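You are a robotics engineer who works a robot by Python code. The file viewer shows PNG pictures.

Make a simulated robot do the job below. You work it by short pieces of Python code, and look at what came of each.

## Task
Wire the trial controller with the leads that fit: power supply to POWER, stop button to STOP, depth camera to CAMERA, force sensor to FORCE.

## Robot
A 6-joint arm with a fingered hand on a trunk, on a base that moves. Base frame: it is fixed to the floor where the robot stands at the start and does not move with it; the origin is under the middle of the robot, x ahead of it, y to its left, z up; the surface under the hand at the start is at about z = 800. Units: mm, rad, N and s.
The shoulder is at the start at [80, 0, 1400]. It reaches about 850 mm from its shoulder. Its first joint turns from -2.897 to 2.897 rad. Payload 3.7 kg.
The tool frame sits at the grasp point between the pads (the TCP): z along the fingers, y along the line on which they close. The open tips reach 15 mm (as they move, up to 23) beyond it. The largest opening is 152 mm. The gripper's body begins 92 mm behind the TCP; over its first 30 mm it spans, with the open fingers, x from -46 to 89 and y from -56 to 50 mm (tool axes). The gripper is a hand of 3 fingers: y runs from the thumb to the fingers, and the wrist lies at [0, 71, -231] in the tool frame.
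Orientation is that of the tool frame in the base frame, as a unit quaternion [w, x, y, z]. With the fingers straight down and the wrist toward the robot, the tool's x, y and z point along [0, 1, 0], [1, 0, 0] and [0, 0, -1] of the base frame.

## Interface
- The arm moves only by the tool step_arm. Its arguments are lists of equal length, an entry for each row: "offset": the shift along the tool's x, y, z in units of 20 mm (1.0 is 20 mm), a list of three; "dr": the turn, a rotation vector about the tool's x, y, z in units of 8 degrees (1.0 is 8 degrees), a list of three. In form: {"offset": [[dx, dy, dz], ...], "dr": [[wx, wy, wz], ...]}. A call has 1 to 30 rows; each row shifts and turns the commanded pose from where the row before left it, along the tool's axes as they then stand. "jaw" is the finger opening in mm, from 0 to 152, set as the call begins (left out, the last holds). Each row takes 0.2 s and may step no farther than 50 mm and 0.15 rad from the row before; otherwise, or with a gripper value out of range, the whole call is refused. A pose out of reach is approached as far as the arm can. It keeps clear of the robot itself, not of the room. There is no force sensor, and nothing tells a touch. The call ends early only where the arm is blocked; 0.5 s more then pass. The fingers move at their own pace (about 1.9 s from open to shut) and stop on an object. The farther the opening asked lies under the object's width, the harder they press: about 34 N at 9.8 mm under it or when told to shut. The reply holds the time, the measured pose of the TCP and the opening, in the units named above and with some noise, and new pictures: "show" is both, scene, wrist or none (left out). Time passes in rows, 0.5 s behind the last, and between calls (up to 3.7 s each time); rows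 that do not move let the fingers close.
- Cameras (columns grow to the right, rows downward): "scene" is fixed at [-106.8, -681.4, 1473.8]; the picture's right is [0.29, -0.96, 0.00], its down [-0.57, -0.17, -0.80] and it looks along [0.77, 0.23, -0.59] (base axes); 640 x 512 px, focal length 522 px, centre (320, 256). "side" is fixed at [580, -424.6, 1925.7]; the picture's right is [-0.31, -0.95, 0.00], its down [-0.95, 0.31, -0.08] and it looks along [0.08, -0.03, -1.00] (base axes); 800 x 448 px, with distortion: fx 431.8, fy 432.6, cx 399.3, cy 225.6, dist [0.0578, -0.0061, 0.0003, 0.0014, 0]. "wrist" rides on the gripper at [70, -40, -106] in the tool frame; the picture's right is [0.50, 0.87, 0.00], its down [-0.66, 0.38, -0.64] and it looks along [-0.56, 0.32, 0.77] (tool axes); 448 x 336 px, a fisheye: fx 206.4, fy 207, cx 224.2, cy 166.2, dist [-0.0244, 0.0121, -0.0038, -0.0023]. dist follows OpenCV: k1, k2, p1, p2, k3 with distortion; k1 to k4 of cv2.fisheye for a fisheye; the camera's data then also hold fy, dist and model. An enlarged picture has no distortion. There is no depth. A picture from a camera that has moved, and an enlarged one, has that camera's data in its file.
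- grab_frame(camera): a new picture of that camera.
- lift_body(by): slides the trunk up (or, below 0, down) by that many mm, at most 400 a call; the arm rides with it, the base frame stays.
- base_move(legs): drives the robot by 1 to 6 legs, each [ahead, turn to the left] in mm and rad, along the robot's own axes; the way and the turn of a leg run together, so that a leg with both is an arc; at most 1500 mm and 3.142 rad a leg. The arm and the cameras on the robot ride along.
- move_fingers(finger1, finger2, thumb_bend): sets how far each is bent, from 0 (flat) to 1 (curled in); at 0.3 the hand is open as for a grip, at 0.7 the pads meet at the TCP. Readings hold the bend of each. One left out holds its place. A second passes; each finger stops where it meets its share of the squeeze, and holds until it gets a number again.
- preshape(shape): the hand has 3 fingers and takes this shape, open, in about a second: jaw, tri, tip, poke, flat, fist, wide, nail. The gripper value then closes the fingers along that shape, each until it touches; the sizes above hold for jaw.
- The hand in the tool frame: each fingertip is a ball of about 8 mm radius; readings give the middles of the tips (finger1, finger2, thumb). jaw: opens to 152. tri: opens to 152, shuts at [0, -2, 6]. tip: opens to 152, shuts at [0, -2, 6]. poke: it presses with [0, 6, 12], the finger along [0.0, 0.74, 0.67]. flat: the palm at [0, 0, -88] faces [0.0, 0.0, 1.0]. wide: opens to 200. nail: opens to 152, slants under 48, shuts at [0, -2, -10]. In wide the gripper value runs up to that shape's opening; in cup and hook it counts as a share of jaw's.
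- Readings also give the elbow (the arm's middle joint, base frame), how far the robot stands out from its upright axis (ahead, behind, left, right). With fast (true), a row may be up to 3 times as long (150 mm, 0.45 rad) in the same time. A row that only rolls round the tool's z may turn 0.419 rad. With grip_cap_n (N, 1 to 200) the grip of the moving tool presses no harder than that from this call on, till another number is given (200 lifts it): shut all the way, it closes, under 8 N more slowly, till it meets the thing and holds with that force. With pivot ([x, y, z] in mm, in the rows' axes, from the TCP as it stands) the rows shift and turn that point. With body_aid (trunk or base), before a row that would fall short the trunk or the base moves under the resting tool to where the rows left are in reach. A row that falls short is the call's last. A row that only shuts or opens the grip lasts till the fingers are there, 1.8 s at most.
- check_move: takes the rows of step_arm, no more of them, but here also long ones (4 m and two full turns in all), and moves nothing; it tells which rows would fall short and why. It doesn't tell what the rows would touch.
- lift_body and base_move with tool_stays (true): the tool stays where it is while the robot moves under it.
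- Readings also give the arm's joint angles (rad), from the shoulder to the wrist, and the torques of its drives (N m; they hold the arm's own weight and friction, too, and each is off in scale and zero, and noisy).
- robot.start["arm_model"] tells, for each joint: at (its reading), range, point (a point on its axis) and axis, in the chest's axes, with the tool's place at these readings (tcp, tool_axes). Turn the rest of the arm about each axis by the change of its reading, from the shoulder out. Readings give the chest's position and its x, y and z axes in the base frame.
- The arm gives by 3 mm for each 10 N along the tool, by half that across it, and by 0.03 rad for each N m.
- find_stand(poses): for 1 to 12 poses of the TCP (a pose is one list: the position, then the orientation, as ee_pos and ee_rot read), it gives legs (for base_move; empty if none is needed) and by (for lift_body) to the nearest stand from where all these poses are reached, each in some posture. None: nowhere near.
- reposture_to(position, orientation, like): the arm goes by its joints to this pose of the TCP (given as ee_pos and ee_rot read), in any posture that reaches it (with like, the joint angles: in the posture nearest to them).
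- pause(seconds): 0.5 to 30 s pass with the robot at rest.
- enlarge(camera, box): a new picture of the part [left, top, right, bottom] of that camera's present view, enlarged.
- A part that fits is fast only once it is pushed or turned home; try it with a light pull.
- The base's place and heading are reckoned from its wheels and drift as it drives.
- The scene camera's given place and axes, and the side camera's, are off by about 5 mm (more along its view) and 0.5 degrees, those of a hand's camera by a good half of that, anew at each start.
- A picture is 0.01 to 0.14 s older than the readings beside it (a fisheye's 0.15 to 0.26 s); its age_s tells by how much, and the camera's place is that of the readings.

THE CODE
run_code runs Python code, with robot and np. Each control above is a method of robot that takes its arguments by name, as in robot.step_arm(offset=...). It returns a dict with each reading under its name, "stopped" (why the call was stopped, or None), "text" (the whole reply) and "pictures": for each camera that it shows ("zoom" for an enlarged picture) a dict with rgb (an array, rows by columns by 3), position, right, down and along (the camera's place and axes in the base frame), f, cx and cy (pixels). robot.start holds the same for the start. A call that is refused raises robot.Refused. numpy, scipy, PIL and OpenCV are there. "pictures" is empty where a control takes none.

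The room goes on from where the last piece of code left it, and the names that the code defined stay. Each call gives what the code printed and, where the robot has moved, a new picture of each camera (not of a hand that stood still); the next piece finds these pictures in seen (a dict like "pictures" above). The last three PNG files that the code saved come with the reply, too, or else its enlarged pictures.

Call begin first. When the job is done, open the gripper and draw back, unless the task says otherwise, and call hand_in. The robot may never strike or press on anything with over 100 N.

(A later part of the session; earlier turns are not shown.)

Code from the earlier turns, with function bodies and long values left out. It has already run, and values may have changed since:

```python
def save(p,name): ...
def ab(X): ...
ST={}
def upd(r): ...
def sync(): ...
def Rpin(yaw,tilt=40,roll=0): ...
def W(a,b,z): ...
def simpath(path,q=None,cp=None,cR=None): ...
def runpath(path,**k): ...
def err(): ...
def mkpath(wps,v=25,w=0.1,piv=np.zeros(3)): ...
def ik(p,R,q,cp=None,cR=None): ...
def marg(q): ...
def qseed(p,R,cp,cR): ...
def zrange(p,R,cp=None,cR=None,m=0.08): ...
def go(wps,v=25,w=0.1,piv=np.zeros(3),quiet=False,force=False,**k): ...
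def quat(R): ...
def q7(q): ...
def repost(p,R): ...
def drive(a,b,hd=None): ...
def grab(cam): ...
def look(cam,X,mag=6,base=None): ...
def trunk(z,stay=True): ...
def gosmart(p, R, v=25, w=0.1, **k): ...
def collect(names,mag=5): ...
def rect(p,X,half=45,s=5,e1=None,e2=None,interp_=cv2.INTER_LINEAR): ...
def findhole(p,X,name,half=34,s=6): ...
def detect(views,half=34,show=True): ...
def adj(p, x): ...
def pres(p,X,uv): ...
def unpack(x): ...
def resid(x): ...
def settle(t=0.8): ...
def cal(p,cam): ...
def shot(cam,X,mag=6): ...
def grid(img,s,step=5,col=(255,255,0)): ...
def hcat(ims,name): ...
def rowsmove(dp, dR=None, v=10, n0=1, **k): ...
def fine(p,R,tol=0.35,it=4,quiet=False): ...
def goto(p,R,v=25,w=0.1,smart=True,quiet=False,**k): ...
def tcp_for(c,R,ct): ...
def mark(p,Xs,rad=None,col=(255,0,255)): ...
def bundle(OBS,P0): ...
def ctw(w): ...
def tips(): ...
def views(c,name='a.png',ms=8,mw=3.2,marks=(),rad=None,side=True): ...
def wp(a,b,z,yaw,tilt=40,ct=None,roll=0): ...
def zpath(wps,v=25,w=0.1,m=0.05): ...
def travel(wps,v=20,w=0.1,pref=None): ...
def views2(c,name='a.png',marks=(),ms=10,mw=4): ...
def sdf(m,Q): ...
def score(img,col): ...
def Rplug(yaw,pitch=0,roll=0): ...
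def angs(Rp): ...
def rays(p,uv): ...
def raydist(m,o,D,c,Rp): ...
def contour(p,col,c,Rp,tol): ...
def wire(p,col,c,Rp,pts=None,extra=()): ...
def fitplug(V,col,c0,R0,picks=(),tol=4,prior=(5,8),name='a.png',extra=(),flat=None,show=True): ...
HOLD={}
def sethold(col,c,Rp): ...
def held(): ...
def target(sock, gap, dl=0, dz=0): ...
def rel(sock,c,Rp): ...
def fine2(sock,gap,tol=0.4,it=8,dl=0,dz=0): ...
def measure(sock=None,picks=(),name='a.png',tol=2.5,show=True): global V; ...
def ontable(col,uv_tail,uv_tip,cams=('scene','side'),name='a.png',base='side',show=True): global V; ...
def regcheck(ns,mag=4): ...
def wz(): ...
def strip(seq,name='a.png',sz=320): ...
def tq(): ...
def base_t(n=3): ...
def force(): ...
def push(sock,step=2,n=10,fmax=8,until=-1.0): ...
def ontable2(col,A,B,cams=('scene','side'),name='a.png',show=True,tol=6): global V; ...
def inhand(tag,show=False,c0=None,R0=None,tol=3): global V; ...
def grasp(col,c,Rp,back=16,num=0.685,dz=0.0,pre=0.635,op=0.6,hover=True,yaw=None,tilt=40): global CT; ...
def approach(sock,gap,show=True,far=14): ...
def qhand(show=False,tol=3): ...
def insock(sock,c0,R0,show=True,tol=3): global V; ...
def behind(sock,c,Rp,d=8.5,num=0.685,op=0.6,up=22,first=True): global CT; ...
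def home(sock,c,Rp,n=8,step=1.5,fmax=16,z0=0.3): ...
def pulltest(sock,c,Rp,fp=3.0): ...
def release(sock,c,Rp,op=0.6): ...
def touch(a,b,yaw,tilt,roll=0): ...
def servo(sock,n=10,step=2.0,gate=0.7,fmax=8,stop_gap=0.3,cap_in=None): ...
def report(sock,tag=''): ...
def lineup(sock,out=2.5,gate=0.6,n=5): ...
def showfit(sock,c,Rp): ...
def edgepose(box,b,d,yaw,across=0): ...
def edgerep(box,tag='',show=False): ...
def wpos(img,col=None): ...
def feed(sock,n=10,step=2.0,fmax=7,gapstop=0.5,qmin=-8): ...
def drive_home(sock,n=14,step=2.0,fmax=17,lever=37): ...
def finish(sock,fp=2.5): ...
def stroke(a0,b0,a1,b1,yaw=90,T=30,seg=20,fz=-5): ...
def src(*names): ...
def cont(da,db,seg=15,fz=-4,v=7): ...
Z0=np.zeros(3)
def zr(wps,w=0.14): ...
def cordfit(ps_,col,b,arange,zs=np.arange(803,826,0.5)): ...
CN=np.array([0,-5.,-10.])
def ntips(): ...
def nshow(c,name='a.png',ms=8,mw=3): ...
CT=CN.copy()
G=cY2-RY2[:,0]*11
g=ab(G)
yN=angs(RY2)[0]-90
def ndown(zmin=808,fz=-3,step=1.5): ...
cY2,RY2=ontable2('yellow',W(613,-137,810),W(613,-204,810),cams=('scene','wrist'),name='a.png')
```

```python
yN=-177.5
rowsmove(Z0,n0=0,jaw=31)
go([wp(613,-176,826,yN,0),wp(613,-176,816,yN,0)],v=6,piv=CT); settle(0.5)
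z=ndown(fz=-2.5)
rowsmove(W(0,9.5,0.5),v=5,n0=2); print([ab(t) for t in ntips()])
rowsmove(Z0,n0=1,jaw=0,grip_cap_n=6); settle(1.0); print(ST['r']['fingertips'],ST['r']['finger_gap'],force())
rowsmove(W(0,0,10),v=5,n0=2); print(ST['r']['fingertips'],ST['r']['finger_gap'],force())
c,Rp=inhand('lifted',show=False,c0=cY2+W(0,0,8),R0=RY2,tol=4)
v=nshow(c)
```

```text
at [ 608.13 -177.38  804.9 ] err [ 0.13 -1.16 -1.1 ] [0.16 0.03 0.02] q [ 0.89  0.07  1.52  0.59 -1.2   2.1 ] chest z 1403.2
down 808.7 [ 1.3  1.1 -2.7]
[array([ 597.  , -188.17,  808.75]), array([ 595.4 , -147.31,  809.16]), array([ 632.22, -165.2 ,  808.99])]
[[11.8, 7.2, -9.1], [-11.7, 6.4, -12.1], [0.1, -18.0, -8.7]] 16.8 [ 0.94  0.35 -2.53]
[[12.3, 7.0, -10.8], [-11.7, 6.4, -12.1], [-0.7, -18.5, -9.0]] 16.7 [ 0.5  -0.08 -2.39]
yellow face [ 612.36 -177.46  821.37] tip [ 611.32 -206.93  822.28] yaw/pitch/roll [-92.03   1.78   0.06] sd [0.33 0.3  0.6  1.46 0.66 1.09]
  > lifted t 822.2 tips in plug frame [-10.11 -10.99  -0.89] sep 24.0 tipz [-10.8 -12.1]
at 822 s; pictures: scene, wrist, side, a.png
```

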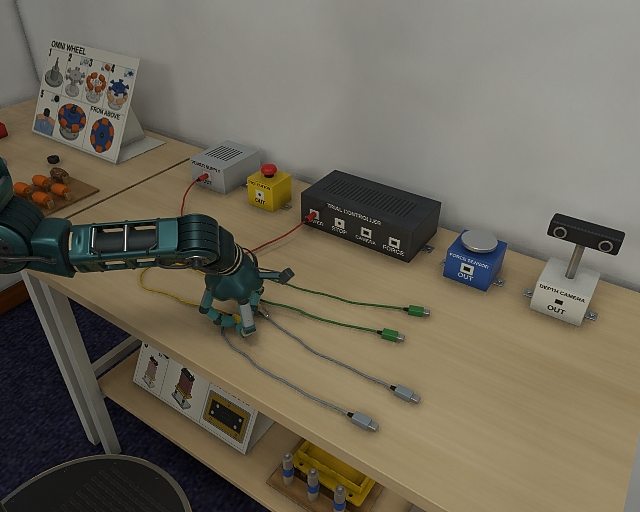

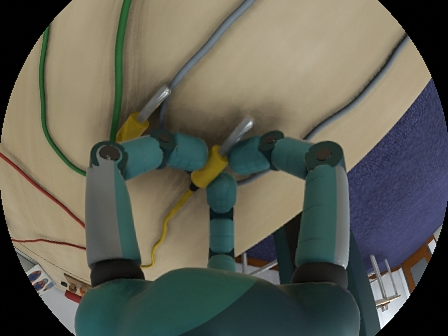

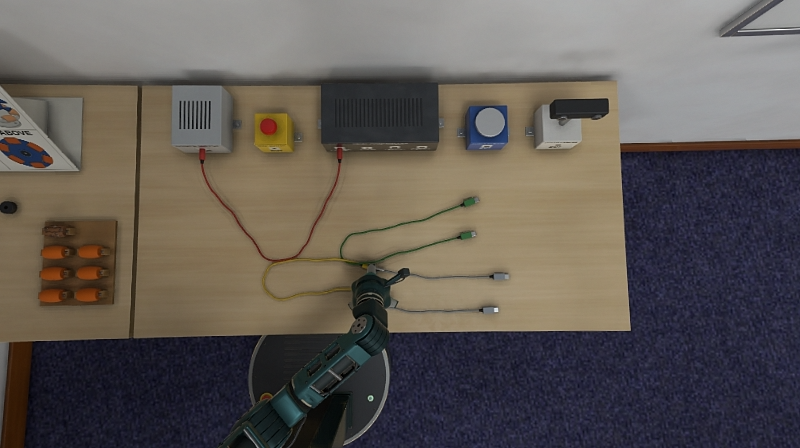

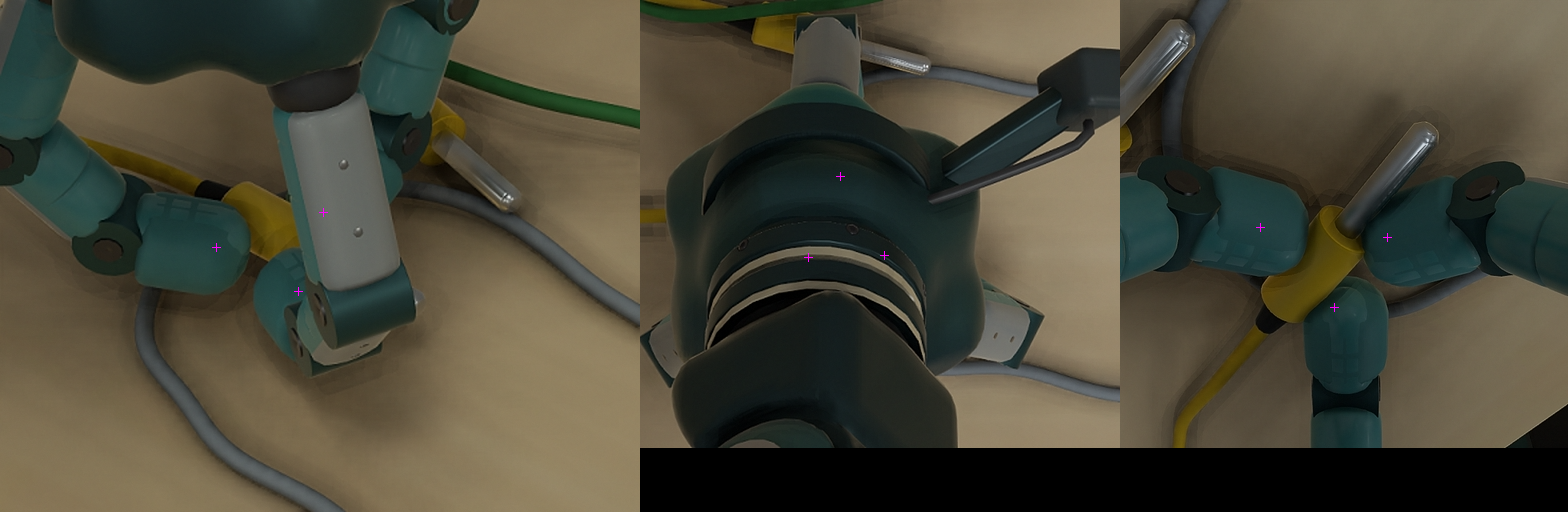

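```python
def nput(a,b,yN,zc=809.6,op=34,v=15):
    travel([wp(a,b,822,yN,0)],v=v); settle(0.5); go([wp(a,b,815,yN,0)],v=5,piv=CT,quiet=True); ndown(zmin=zc,fz=-2.5)
    rowsmove(Z0,n0=2,jaw=op); settle(0.5); rowsmove(W(0,0,24),v=8,n0=0)
rowsmove(W(0,0,10),v=5,n0=0)
nput(552,-110,-180)
travel([wp(640,-200,900,-160,0)],v=20)
z=shot('side',W(660,-150,805),3.5); save(z,'b.png')
z2=shot('scene',W(640,-130,805),4); save(z2,'c.png')
```

```text
at [ 548.87 -109.12  809.  ] err [ 1.87  0.88 -3.  ] [ 0.12 -0.23  0.23] q [ 0.9  -0.21  1.82  0.58 -1.2   2.13] chest z 1403.2
down 810.6 [ 1.5 -0.2 -3.5]
at [ 635.29 -202.74  888.9 ] err [-0.01 -1.03 -1.1 ] [-0.05  0.15 -0.26] q [ 0.9   0.23  1.62  0.65 -1.59  2.  ] chest z 1403.9
at 834 s; pictures: scene, wrist, side, b.png, c.png
```

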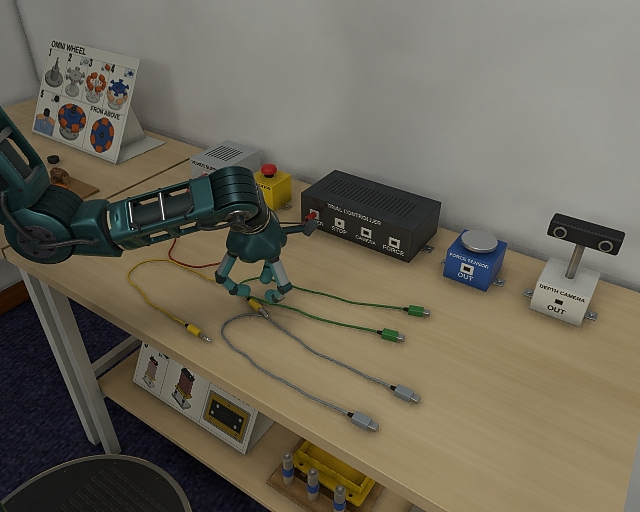

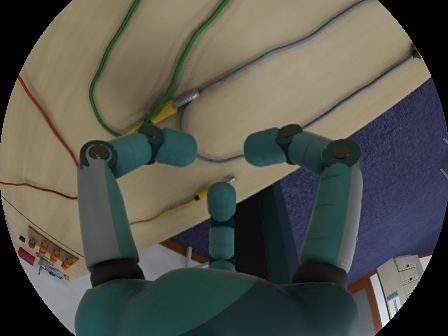

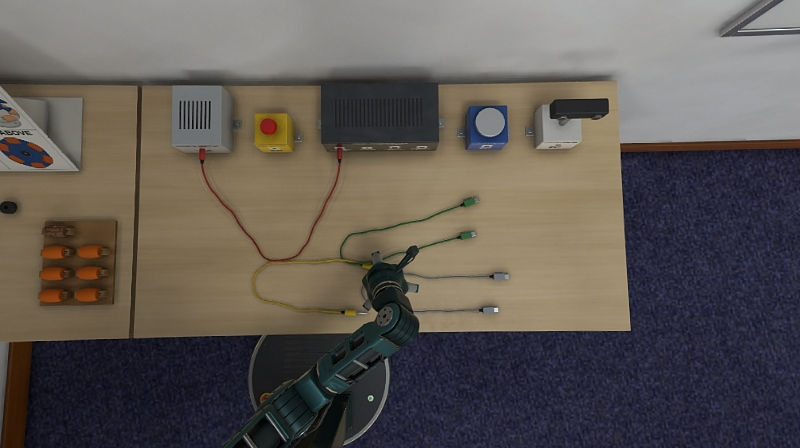

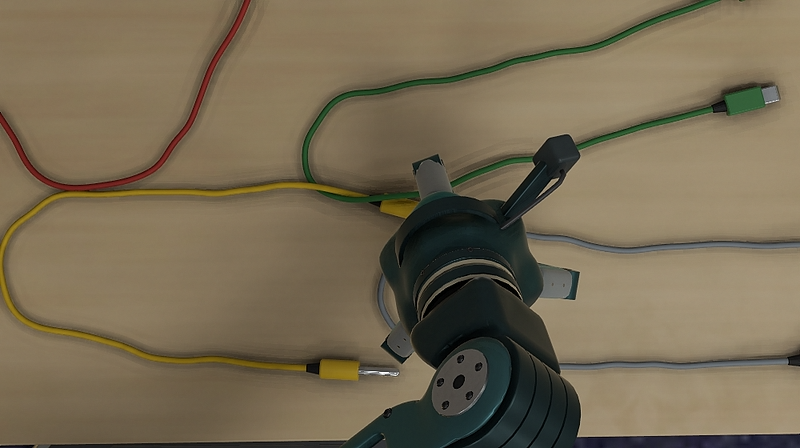

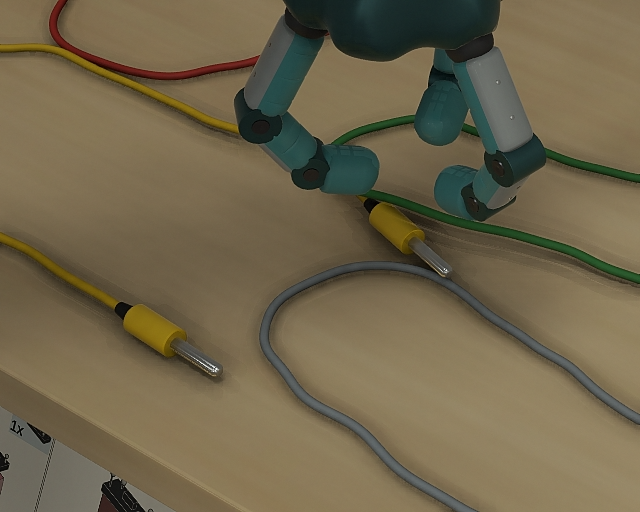

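```python
pS=shot('scene',W(700,-225,812),7); pW=shot('wrist',W(700,-225,812),3); pD=shot('side',W(700,-225,812),7)
for b in range(-200,-260,-10): print(b,np.round(cordfit([pS,pW],'green',b,(675,730)),1))
travel([wp(704.5,-228,835,-162,0)],v=15); settle(0.5); go([wp(704.5,-228,816,-162,0)],v=6,piv=CT); settle(0.5)
ndown(zmin=812.2,fz=-2.5)
v=nshow(W(704,-228,812),'a.png')
rowsmove(Z0,n0=1,jaw=0,grip_cap_n=5); settle(1.0); print(ST['r']['fingertips'],ST['r']['finger_gap'],force())
rowsmove(W(0,0,22),v=6,n0=2); print(ST['r']['fingertips'],ST['r']['finger_gap'],force())
v=nshow(W(695,-208,822),'b.png',ms=6,mw=2)
```

```text
-200 [691.5  15.6  26.6]
-210 [696.   13.6  28.5]
-220 [699.5  12.6  30.3]
-230 [703.5  10.6  32.3]
-240 [706.    8.1  35.4]
-250 [706.5   7.6  37.7]
at [ 698.1  -227.68  825.  ] err [-1.64  1.87  0.  ] [-0.26  0.    0.29] q [ 0.82  0.43  1.09  0.66 -1.25  1.87] chest z 1402.8
at [ 699.32 -226.87  806.9 ] err [-0.43  2.67  0.9 ] [-0.26  0.    0.29] q [ 0.82  0.45  0.97  0.68 -1.18  1.81] chest z 1402.8
down 811.0 [ 0.5  0.2 -0.5]
[[7.0, 3.9, -7.8], [-6.9, 4.4, -9.1], [-0.4, -10.7, -9.0]] 0.5 [ 0.04 -0.3   0.03]
[[7.0, 3.9, -7.8], [-6.9, 4.4, -9.1], [-0.4, -10.7, -9.0]] 0.4 [0.36 0.   0.19]
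at 846 s; pictures: scene, wrist, side, a.png, b.png
```

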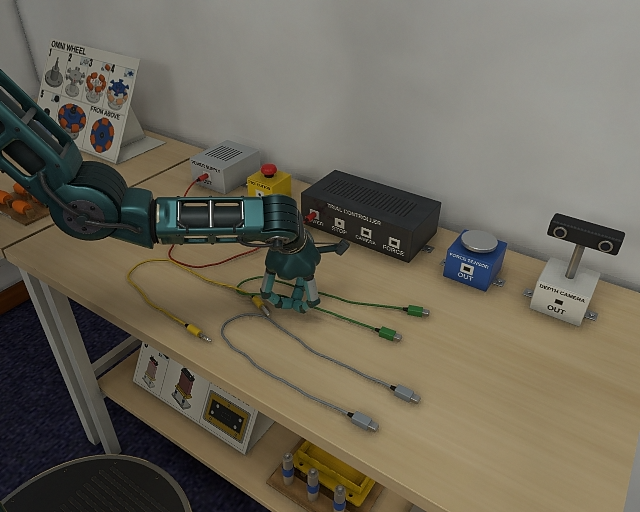

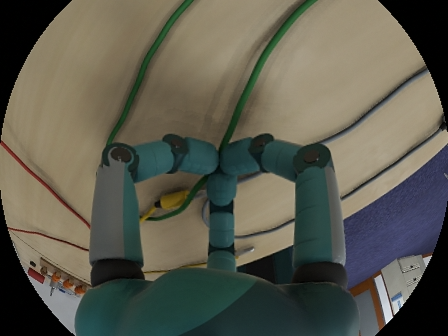

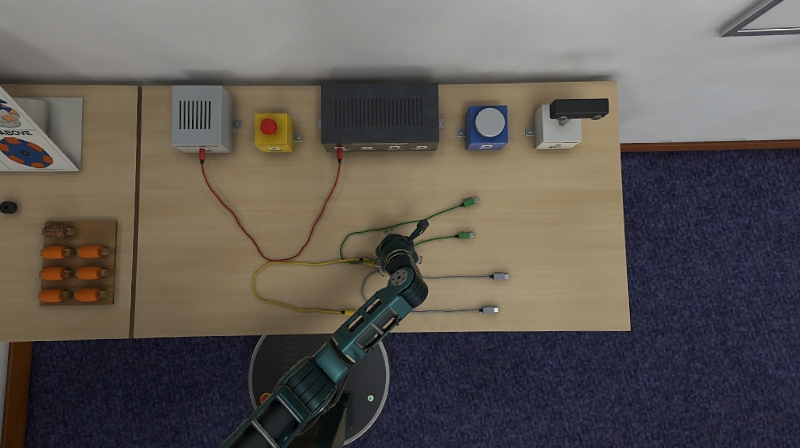

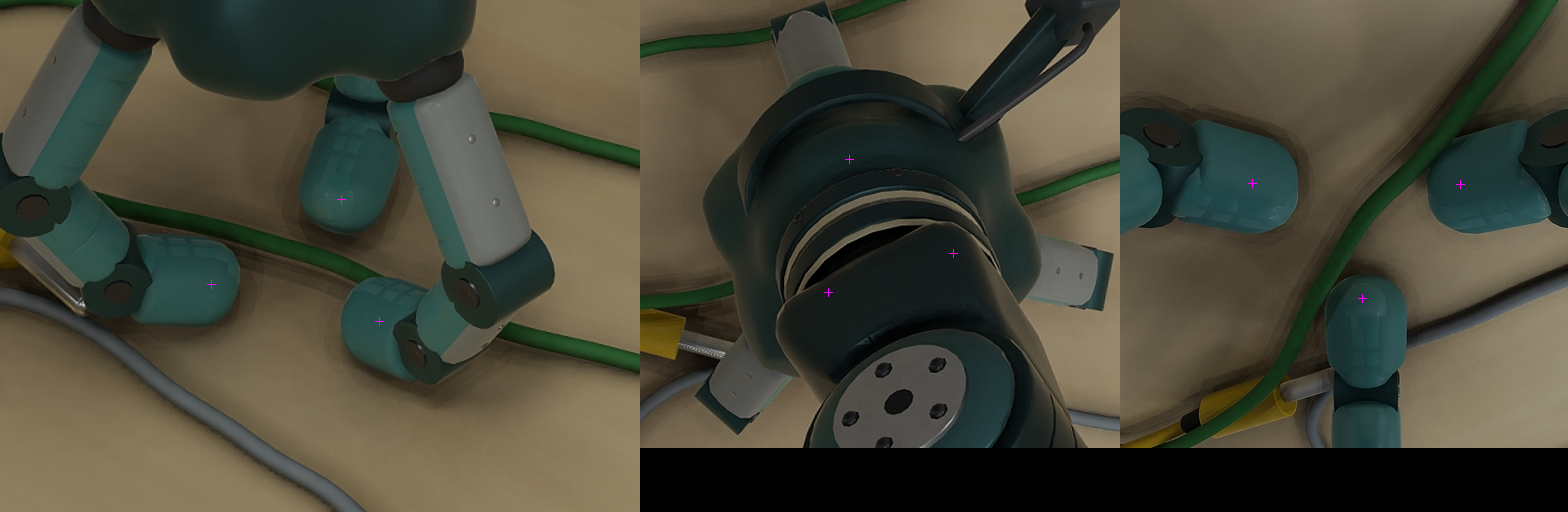

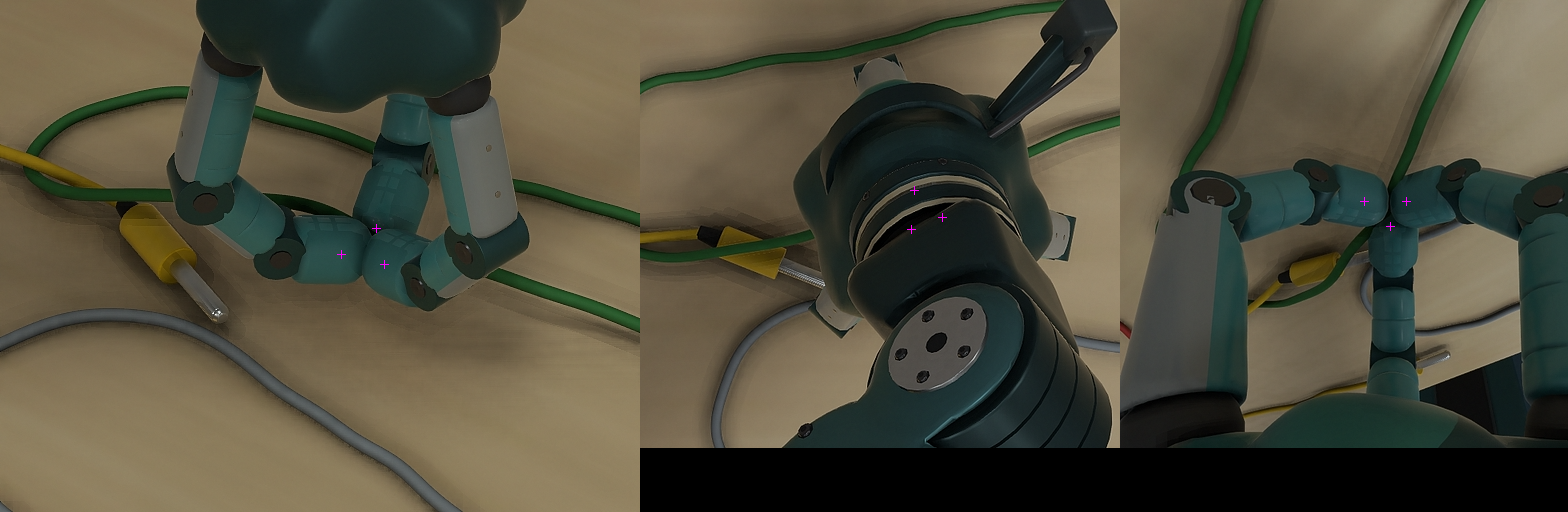

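```python
travel([wp(660,-215,836,-172,0),wp(615,-195,830,-185,0)],v=10); settle(0.5)
v=nshow(W(640,-170,815),'a.png',ms=5,mw=2)
go([wp(615,-195,815,-185,0)],v=6,piv=CT); rowsmove(Z0,n0=2,jaw=30); rowsmove(W(0,0,30),v=8,n0=0)
travel([wp(660,-160,900,-190,0)],v=20)
z2=shot('scene',W(650,-150,805),4); save(z2,'c.png')
```

```text
at [ 611.75 -194.38  820.8 ] err [1.73 0.19 0.8 ] [ 0.    0.   -0.36] q [ 0.89  0.09  1.56  0.53 -1.18  2.25] chest z 1402.8
at [ 611.04 -195.44  804.5 ] err [ 1.02 -0.88 -0.5 ] [ 0.16  0.02 -0.36] q [ 0.9   0.09  1.49  0.55 -1.13  2.21] chest z 1402.8
at [ 655.81 -162.64  889.5 ] err [ 0.73 -3.51 -0.5 ] [-0.09  0.08  0.31] q [ 0.72  0.11  1.79  0.35 -1.3   2.6 ] chest z 1402.8
at 854 s; pictures: scene, wrist, side, a.png, c.png
```

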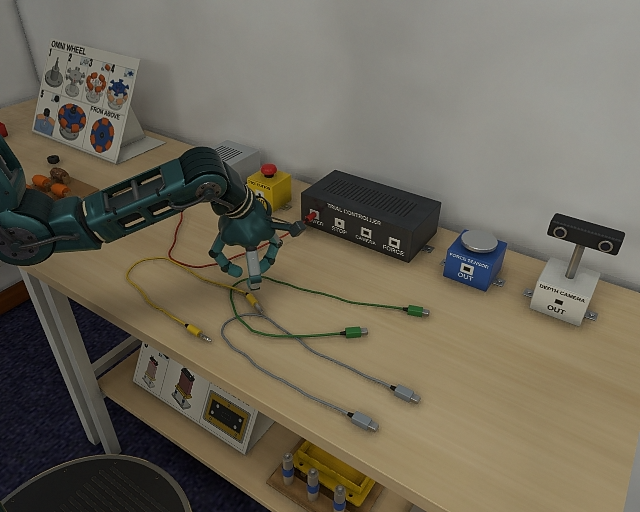

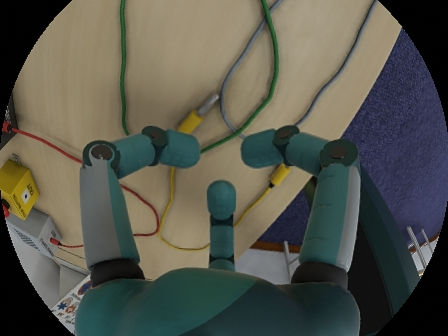

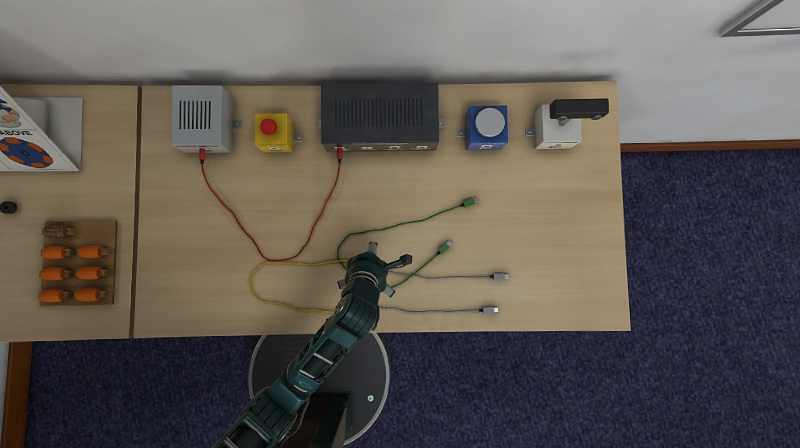

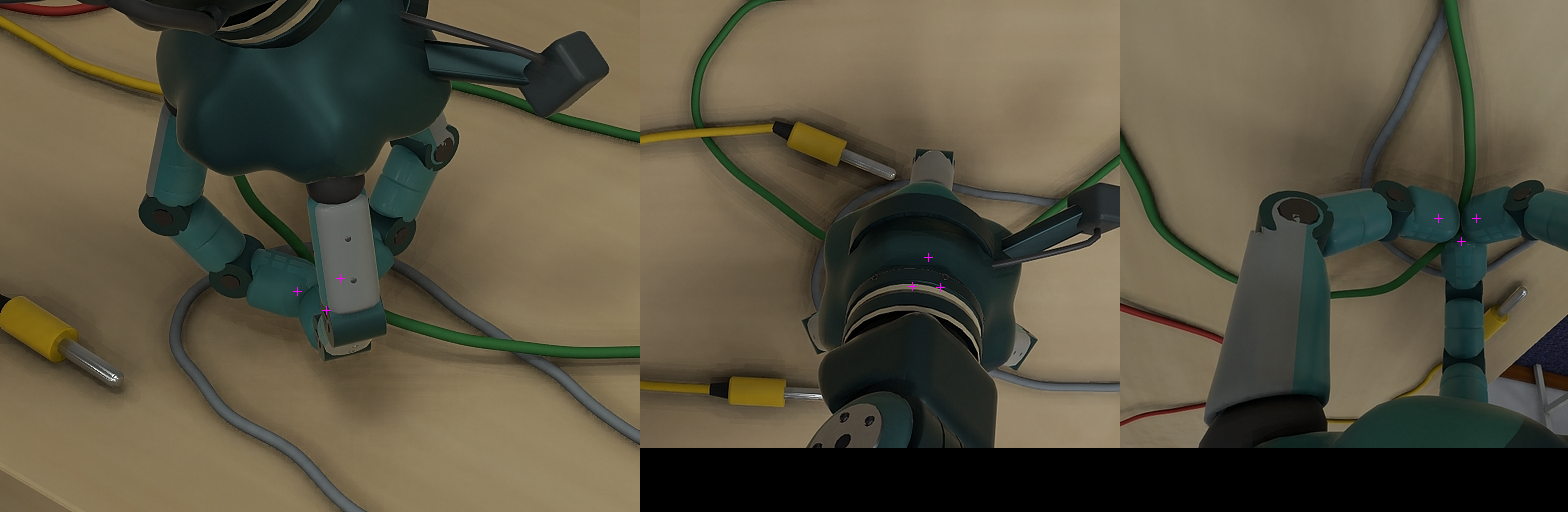

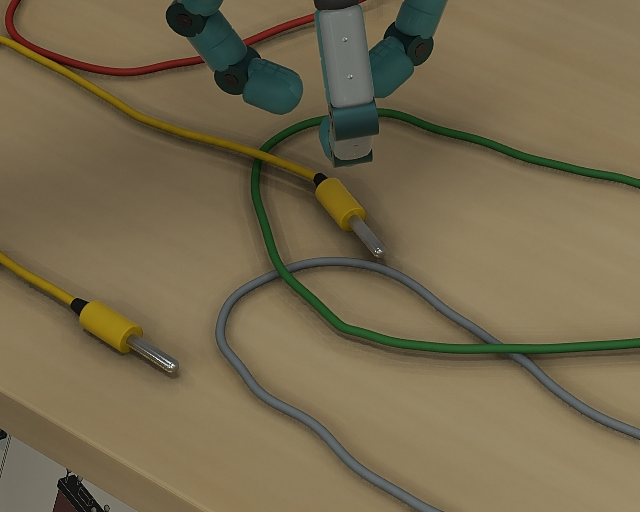

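```python
def npick(col,c,Rp,back=13,flip=False,op=31,cap=6,lift=20,yN=None):
    global CT
    CT=CN.copy(); G=c-Rp[:,0]*back; g=ab(G); yN=(angs(Rp)[0]+(90 if flip else -90)) if yN is None else yN
    sync(); rowsmove(Z0,n0=0,jaw=op)
    travel([wp(g[0],g[1],836,yN,0)],v=20); settle(0.5); fine(*wp(g[0],g[1],830,yN,0),tol=0.8,quiet=True)
    rowsmove(W(0,0,-15),v=6,n0=2); fine(*wp(g[0],g[1],814,yN,0),tol=0.8,it=2,quiet=True); ndown(zmin=808.8,fz=-2.5)
    print('off',ab(ST['p']+ST['R']@CT-G).round(1))
    rowsmove(Z0,n0=1,jaw=0,grip_cap_n=cap); settle(1.0); print(ST['r']['fingertips'],ST['r']['finger_gap'])
    HOLD['col']=col; sethold(col,c,Rp); rowsmove(W(0,0,lift),v=5,n0=2)
    return inhand('lifted',show=True,tol=4)
cY1,RY1=ontable2('yellow',W(680,-130,810),W(657,-193,810),cams=('scene','wrist'),name='b.png')
c,Rp=npick('yellow',cY1,RY1)
```

```text
yellow face [ 673.54 -151.18  810.67] tip [ 661.93 -178.29  810.07] yaw/pitch/roll [-113.19   -1.16   -0.02] sd [0.2  0.19 0.23 0.64 0.58 0.54]
at [ 672.23 -135.07  827.9 ] err [-1.84  2.2   1.9 ] [-0.15  0.17 -0.14] q [ 0.57  0.07  1.61  0.13 -0.99  2.94] chest z 1402.8
down 808.8 [ 0.4 -0.1 -3.3]
off [ 1.4 -1.3 -2.1]
[[11.7, 7.1, -11.1], [-12.9, 6.7, -12.5], [-0.4, -18.4, -10.1]] 18.3
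hold [ 12.47  -3.33 -12.72] [ 32.4   30.19 -85.63]
yellow face [ 675.83 -147.18  829.71] tip [ 661.83 -173.14  829.67] yaw/pitch/roll [-118.35   -0.08   -0.14] sd [0.27 0.19 0.41 1.16 1.02 0.66]
  > lifted t 869.6 tips in plug frame [ -7.62 -10.38  -0.99] sep 24.5 tipz [-11.2 -12.5]
at 870 s; pictures: scene, wrist, side, b.png, a.png
```

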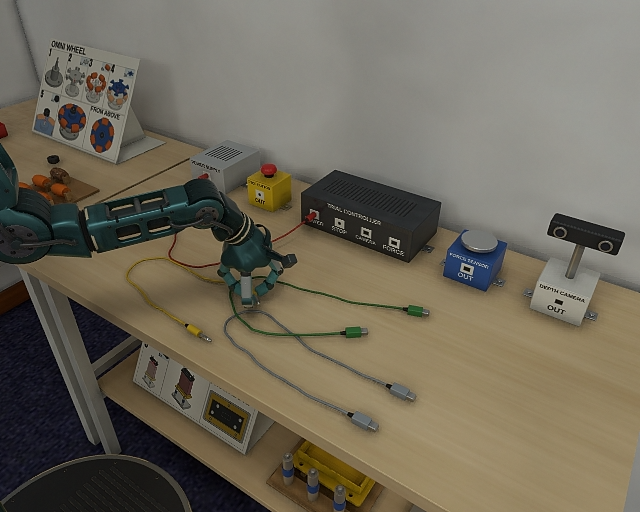

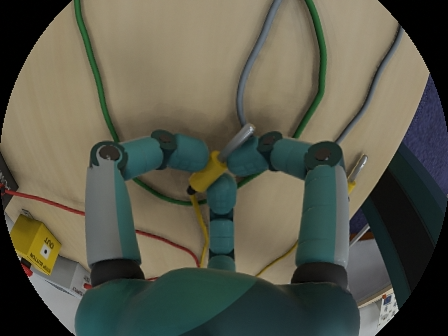

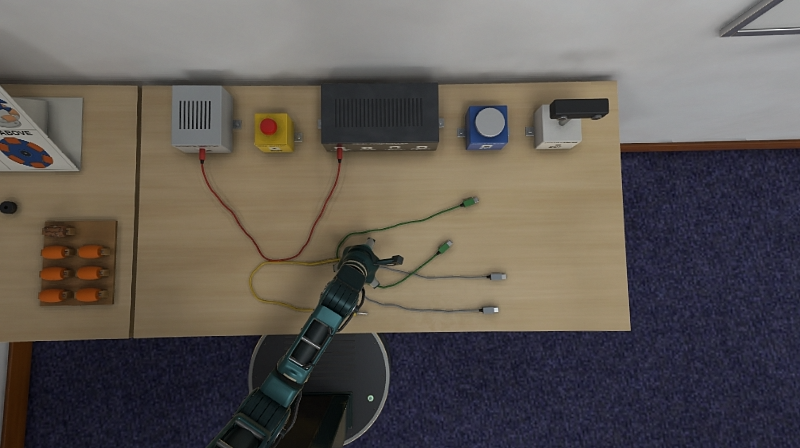

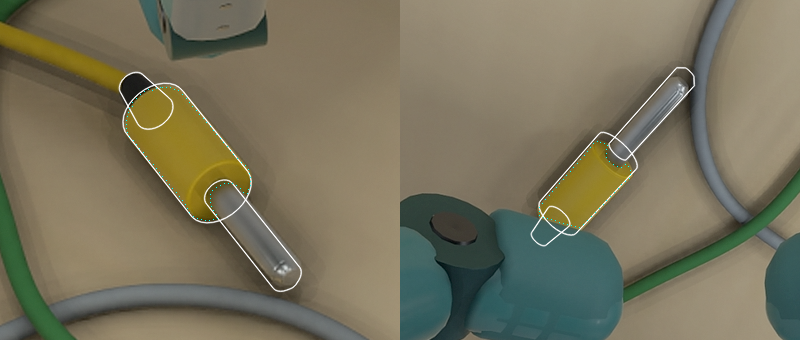

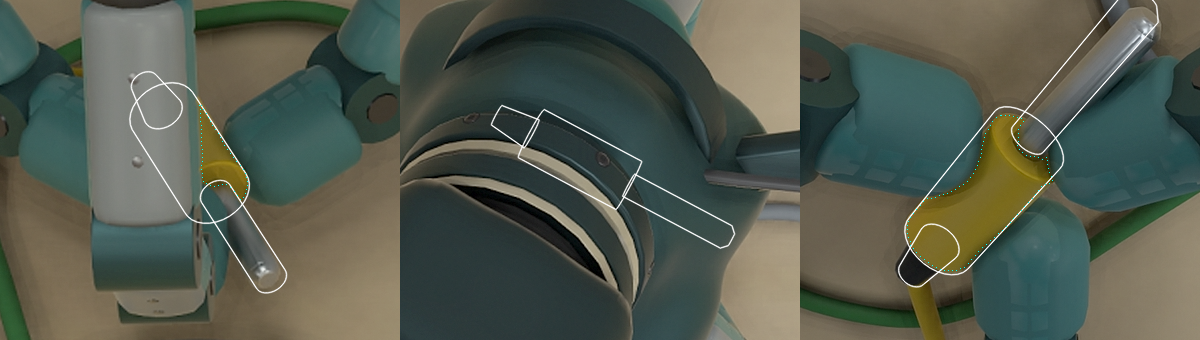

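```python
def nstat(): print('grip',ST['r']['finger_gap'],ST['r']['fingertips'])
travel([wp(690,-110,838,-180,0),wp(735,-20,838,-130,0)],v=15,w=0.1); nstat()
travel([wp(780,55,836,-95,0)],v=15,pref=1330); nstat()
travel([wp(865,82,830,-85,0)],v=15,pref=1290); nstat(); settle(0.5)
c,Rp=inhand('before SB',show=True,tol=4)
```

```text
at [731.01 -21.94 827.5 ] err [-0.78  1.89 -0.5 ] [ 0.18  0.32 -0.  ] q [ 0.39  0.24  1.38  0.67 -1.42  1.84] chest z 1403.8
grip 17.6 [[11.6, 7.1, -11.2], [-12.9, 6.7, -12.5], [-0.4, -18.4, -10.1]]
trunk 1329.7 None err [-0.83 -0.68  0.4 ] [ 0.11 -0.02 -0.16]
at [780.62  49.76 826.  ] err [ 1.05 -0.25  0.  ] [-0.2  -0.25  0.27] q [ 0.19  0.45  1.31  0.71 -1.79  1.6 ] chest z 1329.7
grip 17.6 [[11.6, 7.1, -11.2], [-12.9, 6.7, -12.5], [-0.4, -18.4, -10.1]]
trunk 1289.0 None err [ 0.03 -0.41  0.4 ] [ 0.01 -0.11  0.11]
at [864.67  76.49 819.2 ] err [-0.76 -0.53 -0.8 ] [-0.11 -0.02  0.01] q [ 0.11  0.83  0.74  0.69 -1.7   1.42] chest z 1289.0
grip 17.6 [[11.6, 7.1, -11.2], [-11.5, 6.7, -12.8], [-0.4, -18.4, -10.1]]
yellow face [871.93  79.76 830.81] tip [901.32  79.78 833.31] yaw/pitch/roll [ 0.03  4.85 -0.2 ] sd [0.25 0.34 0.37 0.69 1.36 1.04]
  > before SB t 879.7 tips in plug frame [ -7.12 -10.18   0.57] sep 23.1 tipz [-11.2 -12.8]
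at 880 s; pictures: scene, wrist, side, a.png
```

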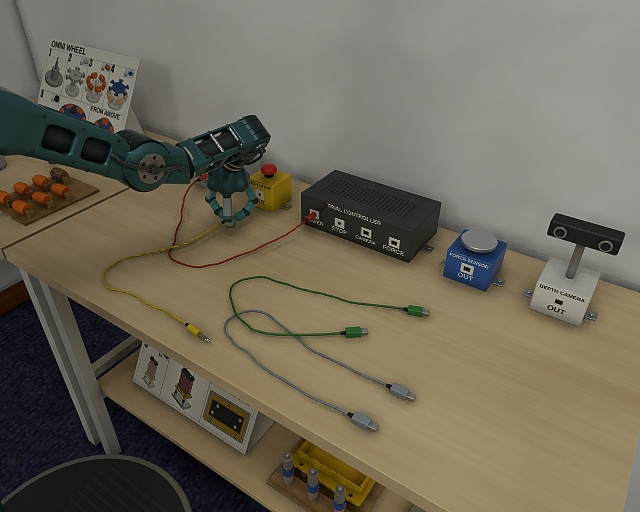

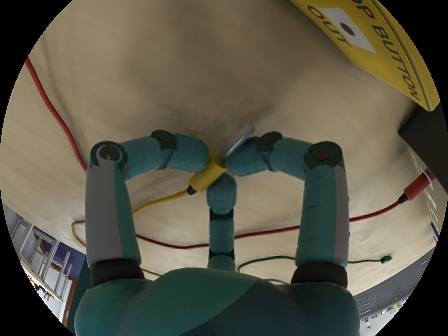

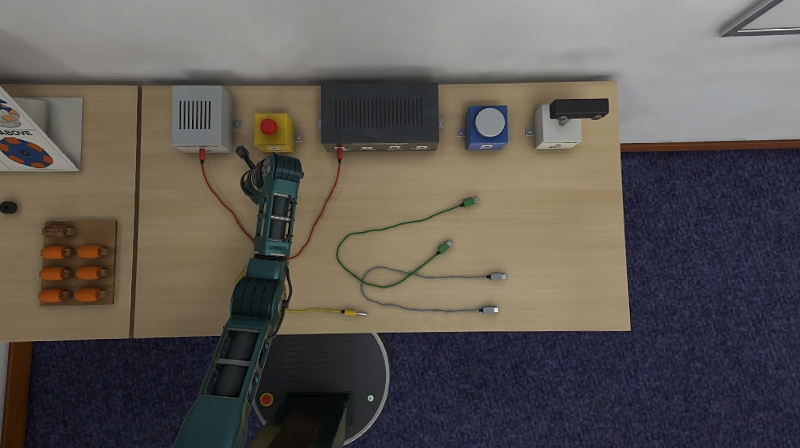

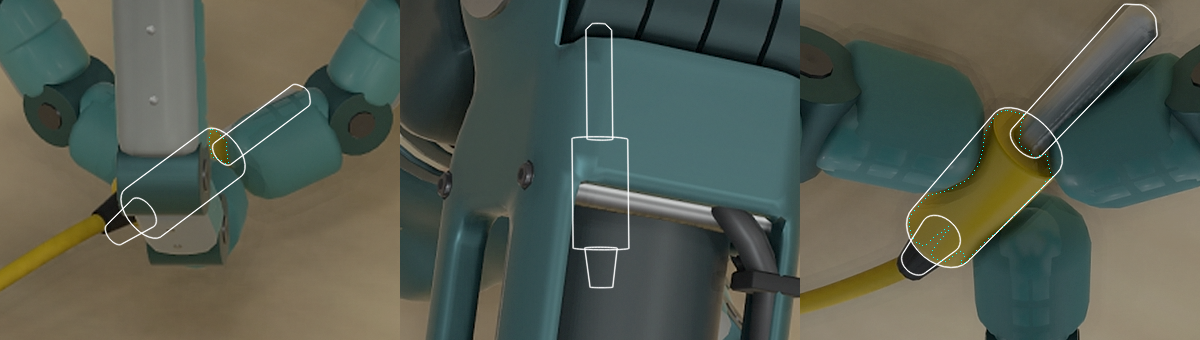

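```python
nput(868,84,-85,op=31)
travel([wp(820,60,890,-85,0)],v=20)
upd(robot.preshape(shape='jaw')); upd(robot.move_fingers(finger1=0.6,finger2=0.6,thumb_bend=1.0)); settle(0.5); print(ST['r']['fingertips'],ST['r']['bend'])
CT=ctw(13.8)
travel([wp(830,82,880,-45,30),wp(840,82,870,0,30)],v=20,pref=1310)
cY1,RY1=ontable2('yellow',W(836,82,810),W(904,82,810),cams=('scene','side','wrist'),name='b.png')
regcheck(['SB'])
```

```text
at [868.3   80.26 811.7 ] err [-0.14  1.25 -0.3 ] [-0.11 -0.02 -0.11] q [ 0.1   0.86  0.66  0.68 -1.65  1.39] chest z 1289.0
down 809.2 [-0.3  0.  -0.4]
trunk 1319.6 None err [ 0.89  0.49 -3.2 ] [-0.04  0.22  0.  ]
at [819.36  54.32 879.7 ] err [-1.08 -0.7  -0.3 ] [-0.    0.    0.01] q [ 0.17  0.65  1.21  0.73 -1.96  1.57] chest z 1319.6
[[49.9, 28.7, 12.4], [-49.7, 29.5, 11.7], [0.3, -43.0, 13.0]] [0.43, 0.43, 0.59]
trunk 1397.6 None err [ 0.47 -0.16 -0.1 ] [0.   0.   0.11]
at [826.24  80.85 868.3 ] err [-0.44 -1.15  0.44] [ 0.18 -0.09 -0.26] q [-0.03  0.42  1.29  0.01 -1.89  0.03] chest z 1397.7
yellow face [876.47  85.73 810.34] tip [905.9   83.8  810.41] yaw/pitch/roll [-3.74  0.14  0.  ] sd [0.1  0.1  0.14 0.49 0.46 0.37]
SB 0.32 0.38 [-0.   -7.76 -9.2 ]
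at 900 s; pictures: scene, wrist, side, b.png
```

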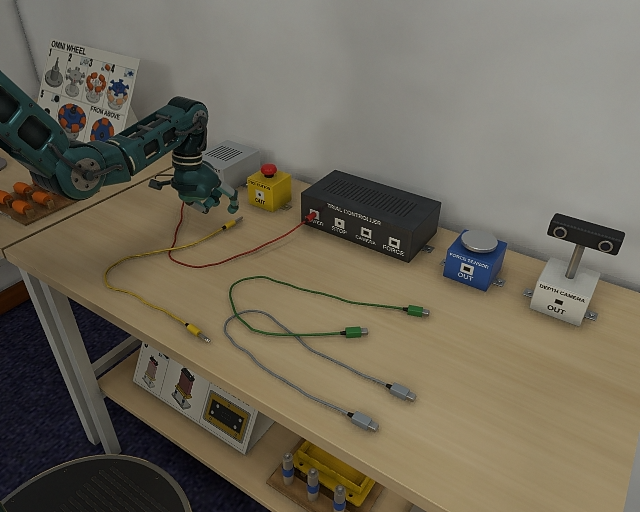

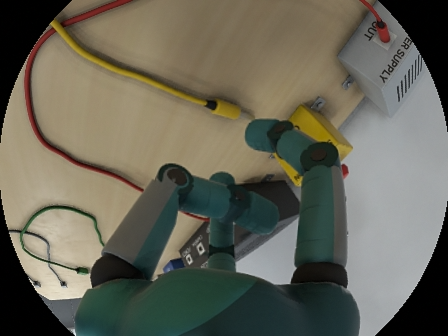

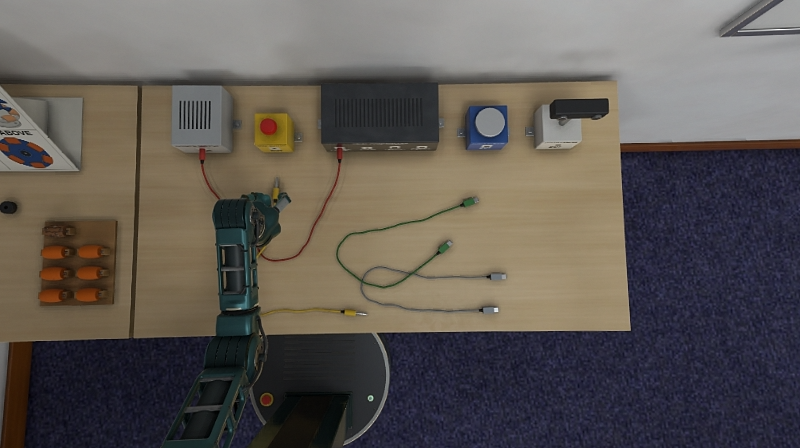

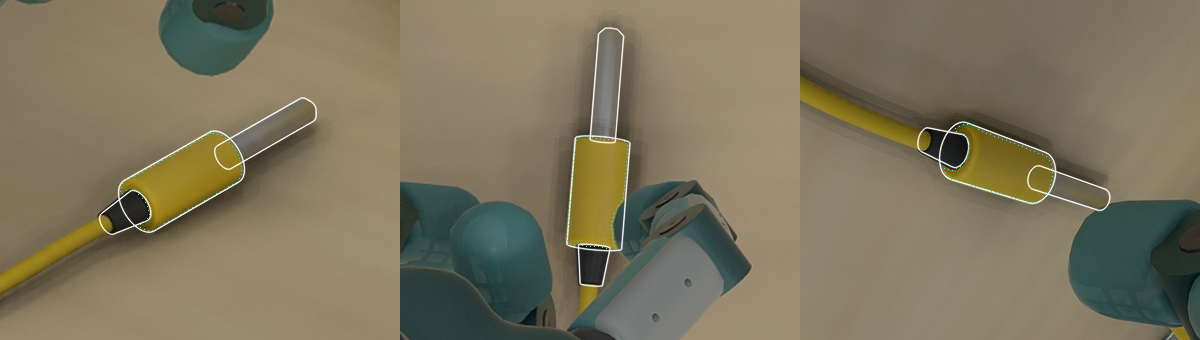

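```python
for t in (20,25,28,32,40): print(t,zrange(*wp(955,82,847,0,t),m=0.05),zrange(*wp(862,85,812,0,t),m=0.05),zrange(*wp(955,-153,847,0,t),m=0.05),zrange(*wp(862,-153,812,0,t),m=0.05))
sync(); rowsmove(Z0,n0=0,grip_cap_n=200)
travel([wp(862,86,850,-3.7,28)],v=15,pref=1310)
c,Rp=grasp('yellow',cY1,RY1,back=15,num=0.685,dz=-2.0,tilt=28,hover=False)
print([ab(t).round(1) for t in ntips()[:2]])
rowsmove(W(0,0,6),v=3,n0=2); c,Rp=inhand('lift6'); settle(1.5); c,Rp=inhand('lift6',show=True)
```

```text
20 (np.int64(1220), np.int64(1220)) (np.int64(1330), np.int64(1400)) None (np.int64(1270), np.int64(1320))
25 (np.int64(1250), np.int64(1290)) (np.int64(1330), np.int64(1420)) None (np.int64(1270), np.int64(1350))
28 (np.int64(1250), np.int64(1320)) (np.int64(1320), np.int64(1430)) (np.int64(1140), np.int64(1170)) (np.int64(1270), np.int64(1360))
32 (np.int64(1250), np.int64(1350)) (np.int64(1310), np.int64(1450)) (np.int64(1160), np.int64(1240)) (np.int64(1260), np.int64(1380))
40 (np.int64(1230), np.int64(1390)) (np.int64(1270), np.int64(1470)) (np.int64(1170), np.int64(1300)) (np.int64(1230), np.int64(1410))
at [849.38  86.95 844.6 ] err [ 0.74  0.08 -3.72] [-0.09  0.27  0.33] q [-0.05  0.54  1.    0.02 -1.76  0.11] chest z 1397.7
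at [849.82  88.56 817.4 ] err [1.67 0.97 1.28] [-0.06  0.18 -0.04] q [-0.05  0.57  0.84  0.02 -1.62  0.12] chest z 1397.7
fine 2 [ 0.91 -1.26  1.48] [-0.06 -0.24 -0.14] q [-0.05  0.57  0.83  0.02 -1.61  0.11]
before pinch [0.7  2.08 0.11] [-0.87 -1.25 -2.11] [[21.1, 12.2, 5.8], [-19.1, 11.2, 6.3]]
pinched [-0.08 -0.06 -8.83] [[8.6, 5.7, 5.3], [-13.0, 8.2, 7.2]] [0.68, 0.66, 1.0]
yellow face [874.44  86.64 810.42] tip [903.89  88.37 810.24] yaw/pitch/roll [ 3.36 -0.36  0.02] sd [0.15 0.2  0.18 0.58 0.53 0.61]
  > on table t 914.9 tips in plug frame [-16.59  -0.55   1.28] sep 21.6 tipz [5.3 7.2]
[array([857. ,  96. , 812.1]), array([858.8,  74.2, 811.6])]
yellow face [874.31  86.89 810.47] tip [903.81  87.26 810.13] yaw/pitch/roll [ 0.72 -0.66 -0.03] sd [0.15 0.22 0.21 0.57 0.62 0.66]
  > lift6 t 916.0 tips in plug frame [-16.84  -1.81   0.4 ] sep 24.2 tipz [6.6 8.4]
yellow face [874.34  86.91 810.48] tip [903.84  87.28 810.08] yaw/pitch/roll [ 0.73 -0.77 -0.03] sd [0.15 0.2  0.2  0.57 0.59 0.63]
  > lift6 t 917.5 tips in plug frame [-16.78  -1.79   0.36] sep 24.2 tipz [6.6 8.4]
at 918 s; pictures: scene, wrist, side, a.png
```

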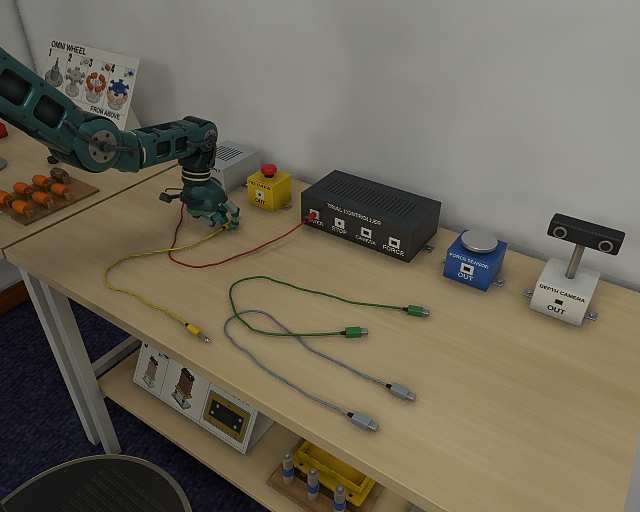

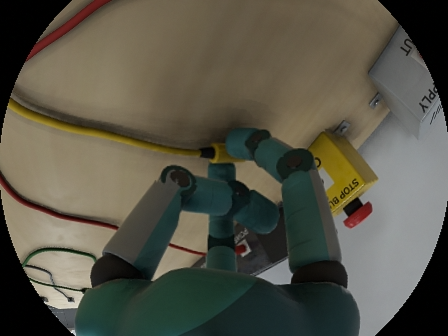

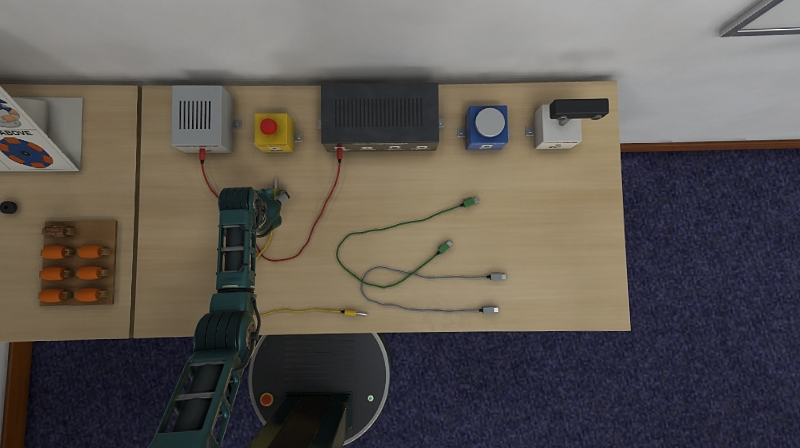

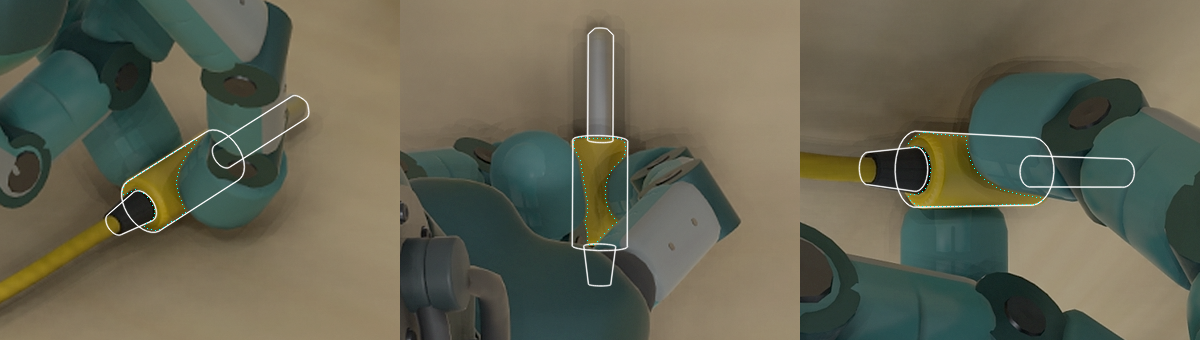

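```python
rowsmove(W(0,0,8),v=3,n0=2); c,Rp=inhand('lift14'); print(force()); settle(1.5); c,Rp=inhand('lift14',show=True); print(ab(ST['p']-ST['pc']))
```

```text
yellow face [873.17  86.45 818.74] tip [902.63  87.93 819.43] yaw/pitch/roll [ 2.89  1.33 -0.04] sd [0.14 0.22 0.26 0.59 0.72 0.67]
  > lift14 t 918.7 tips in plug frame [-16.87  -0.05  -0.19] sep 24.2 tipz [6.6 8.4]
[-0.36  0.22  1.35]
yellow face [873.35  86.67 818.93] tip [902.8   88.34 819.7 ] yaw/pitch/roll [ 3.26  1.49 -0.05] sd [0.14 0.2  0.23 0.58 0.67 0.62]
  > lift14 t 920.2 tips in plug frame [-16.86  -0.1   -0.13] sep 24.2 tipz [6.6 8.4]
[-0.23  0.54  1.48]
at 920 s; pictures: scene, wrist, side, a.png
```

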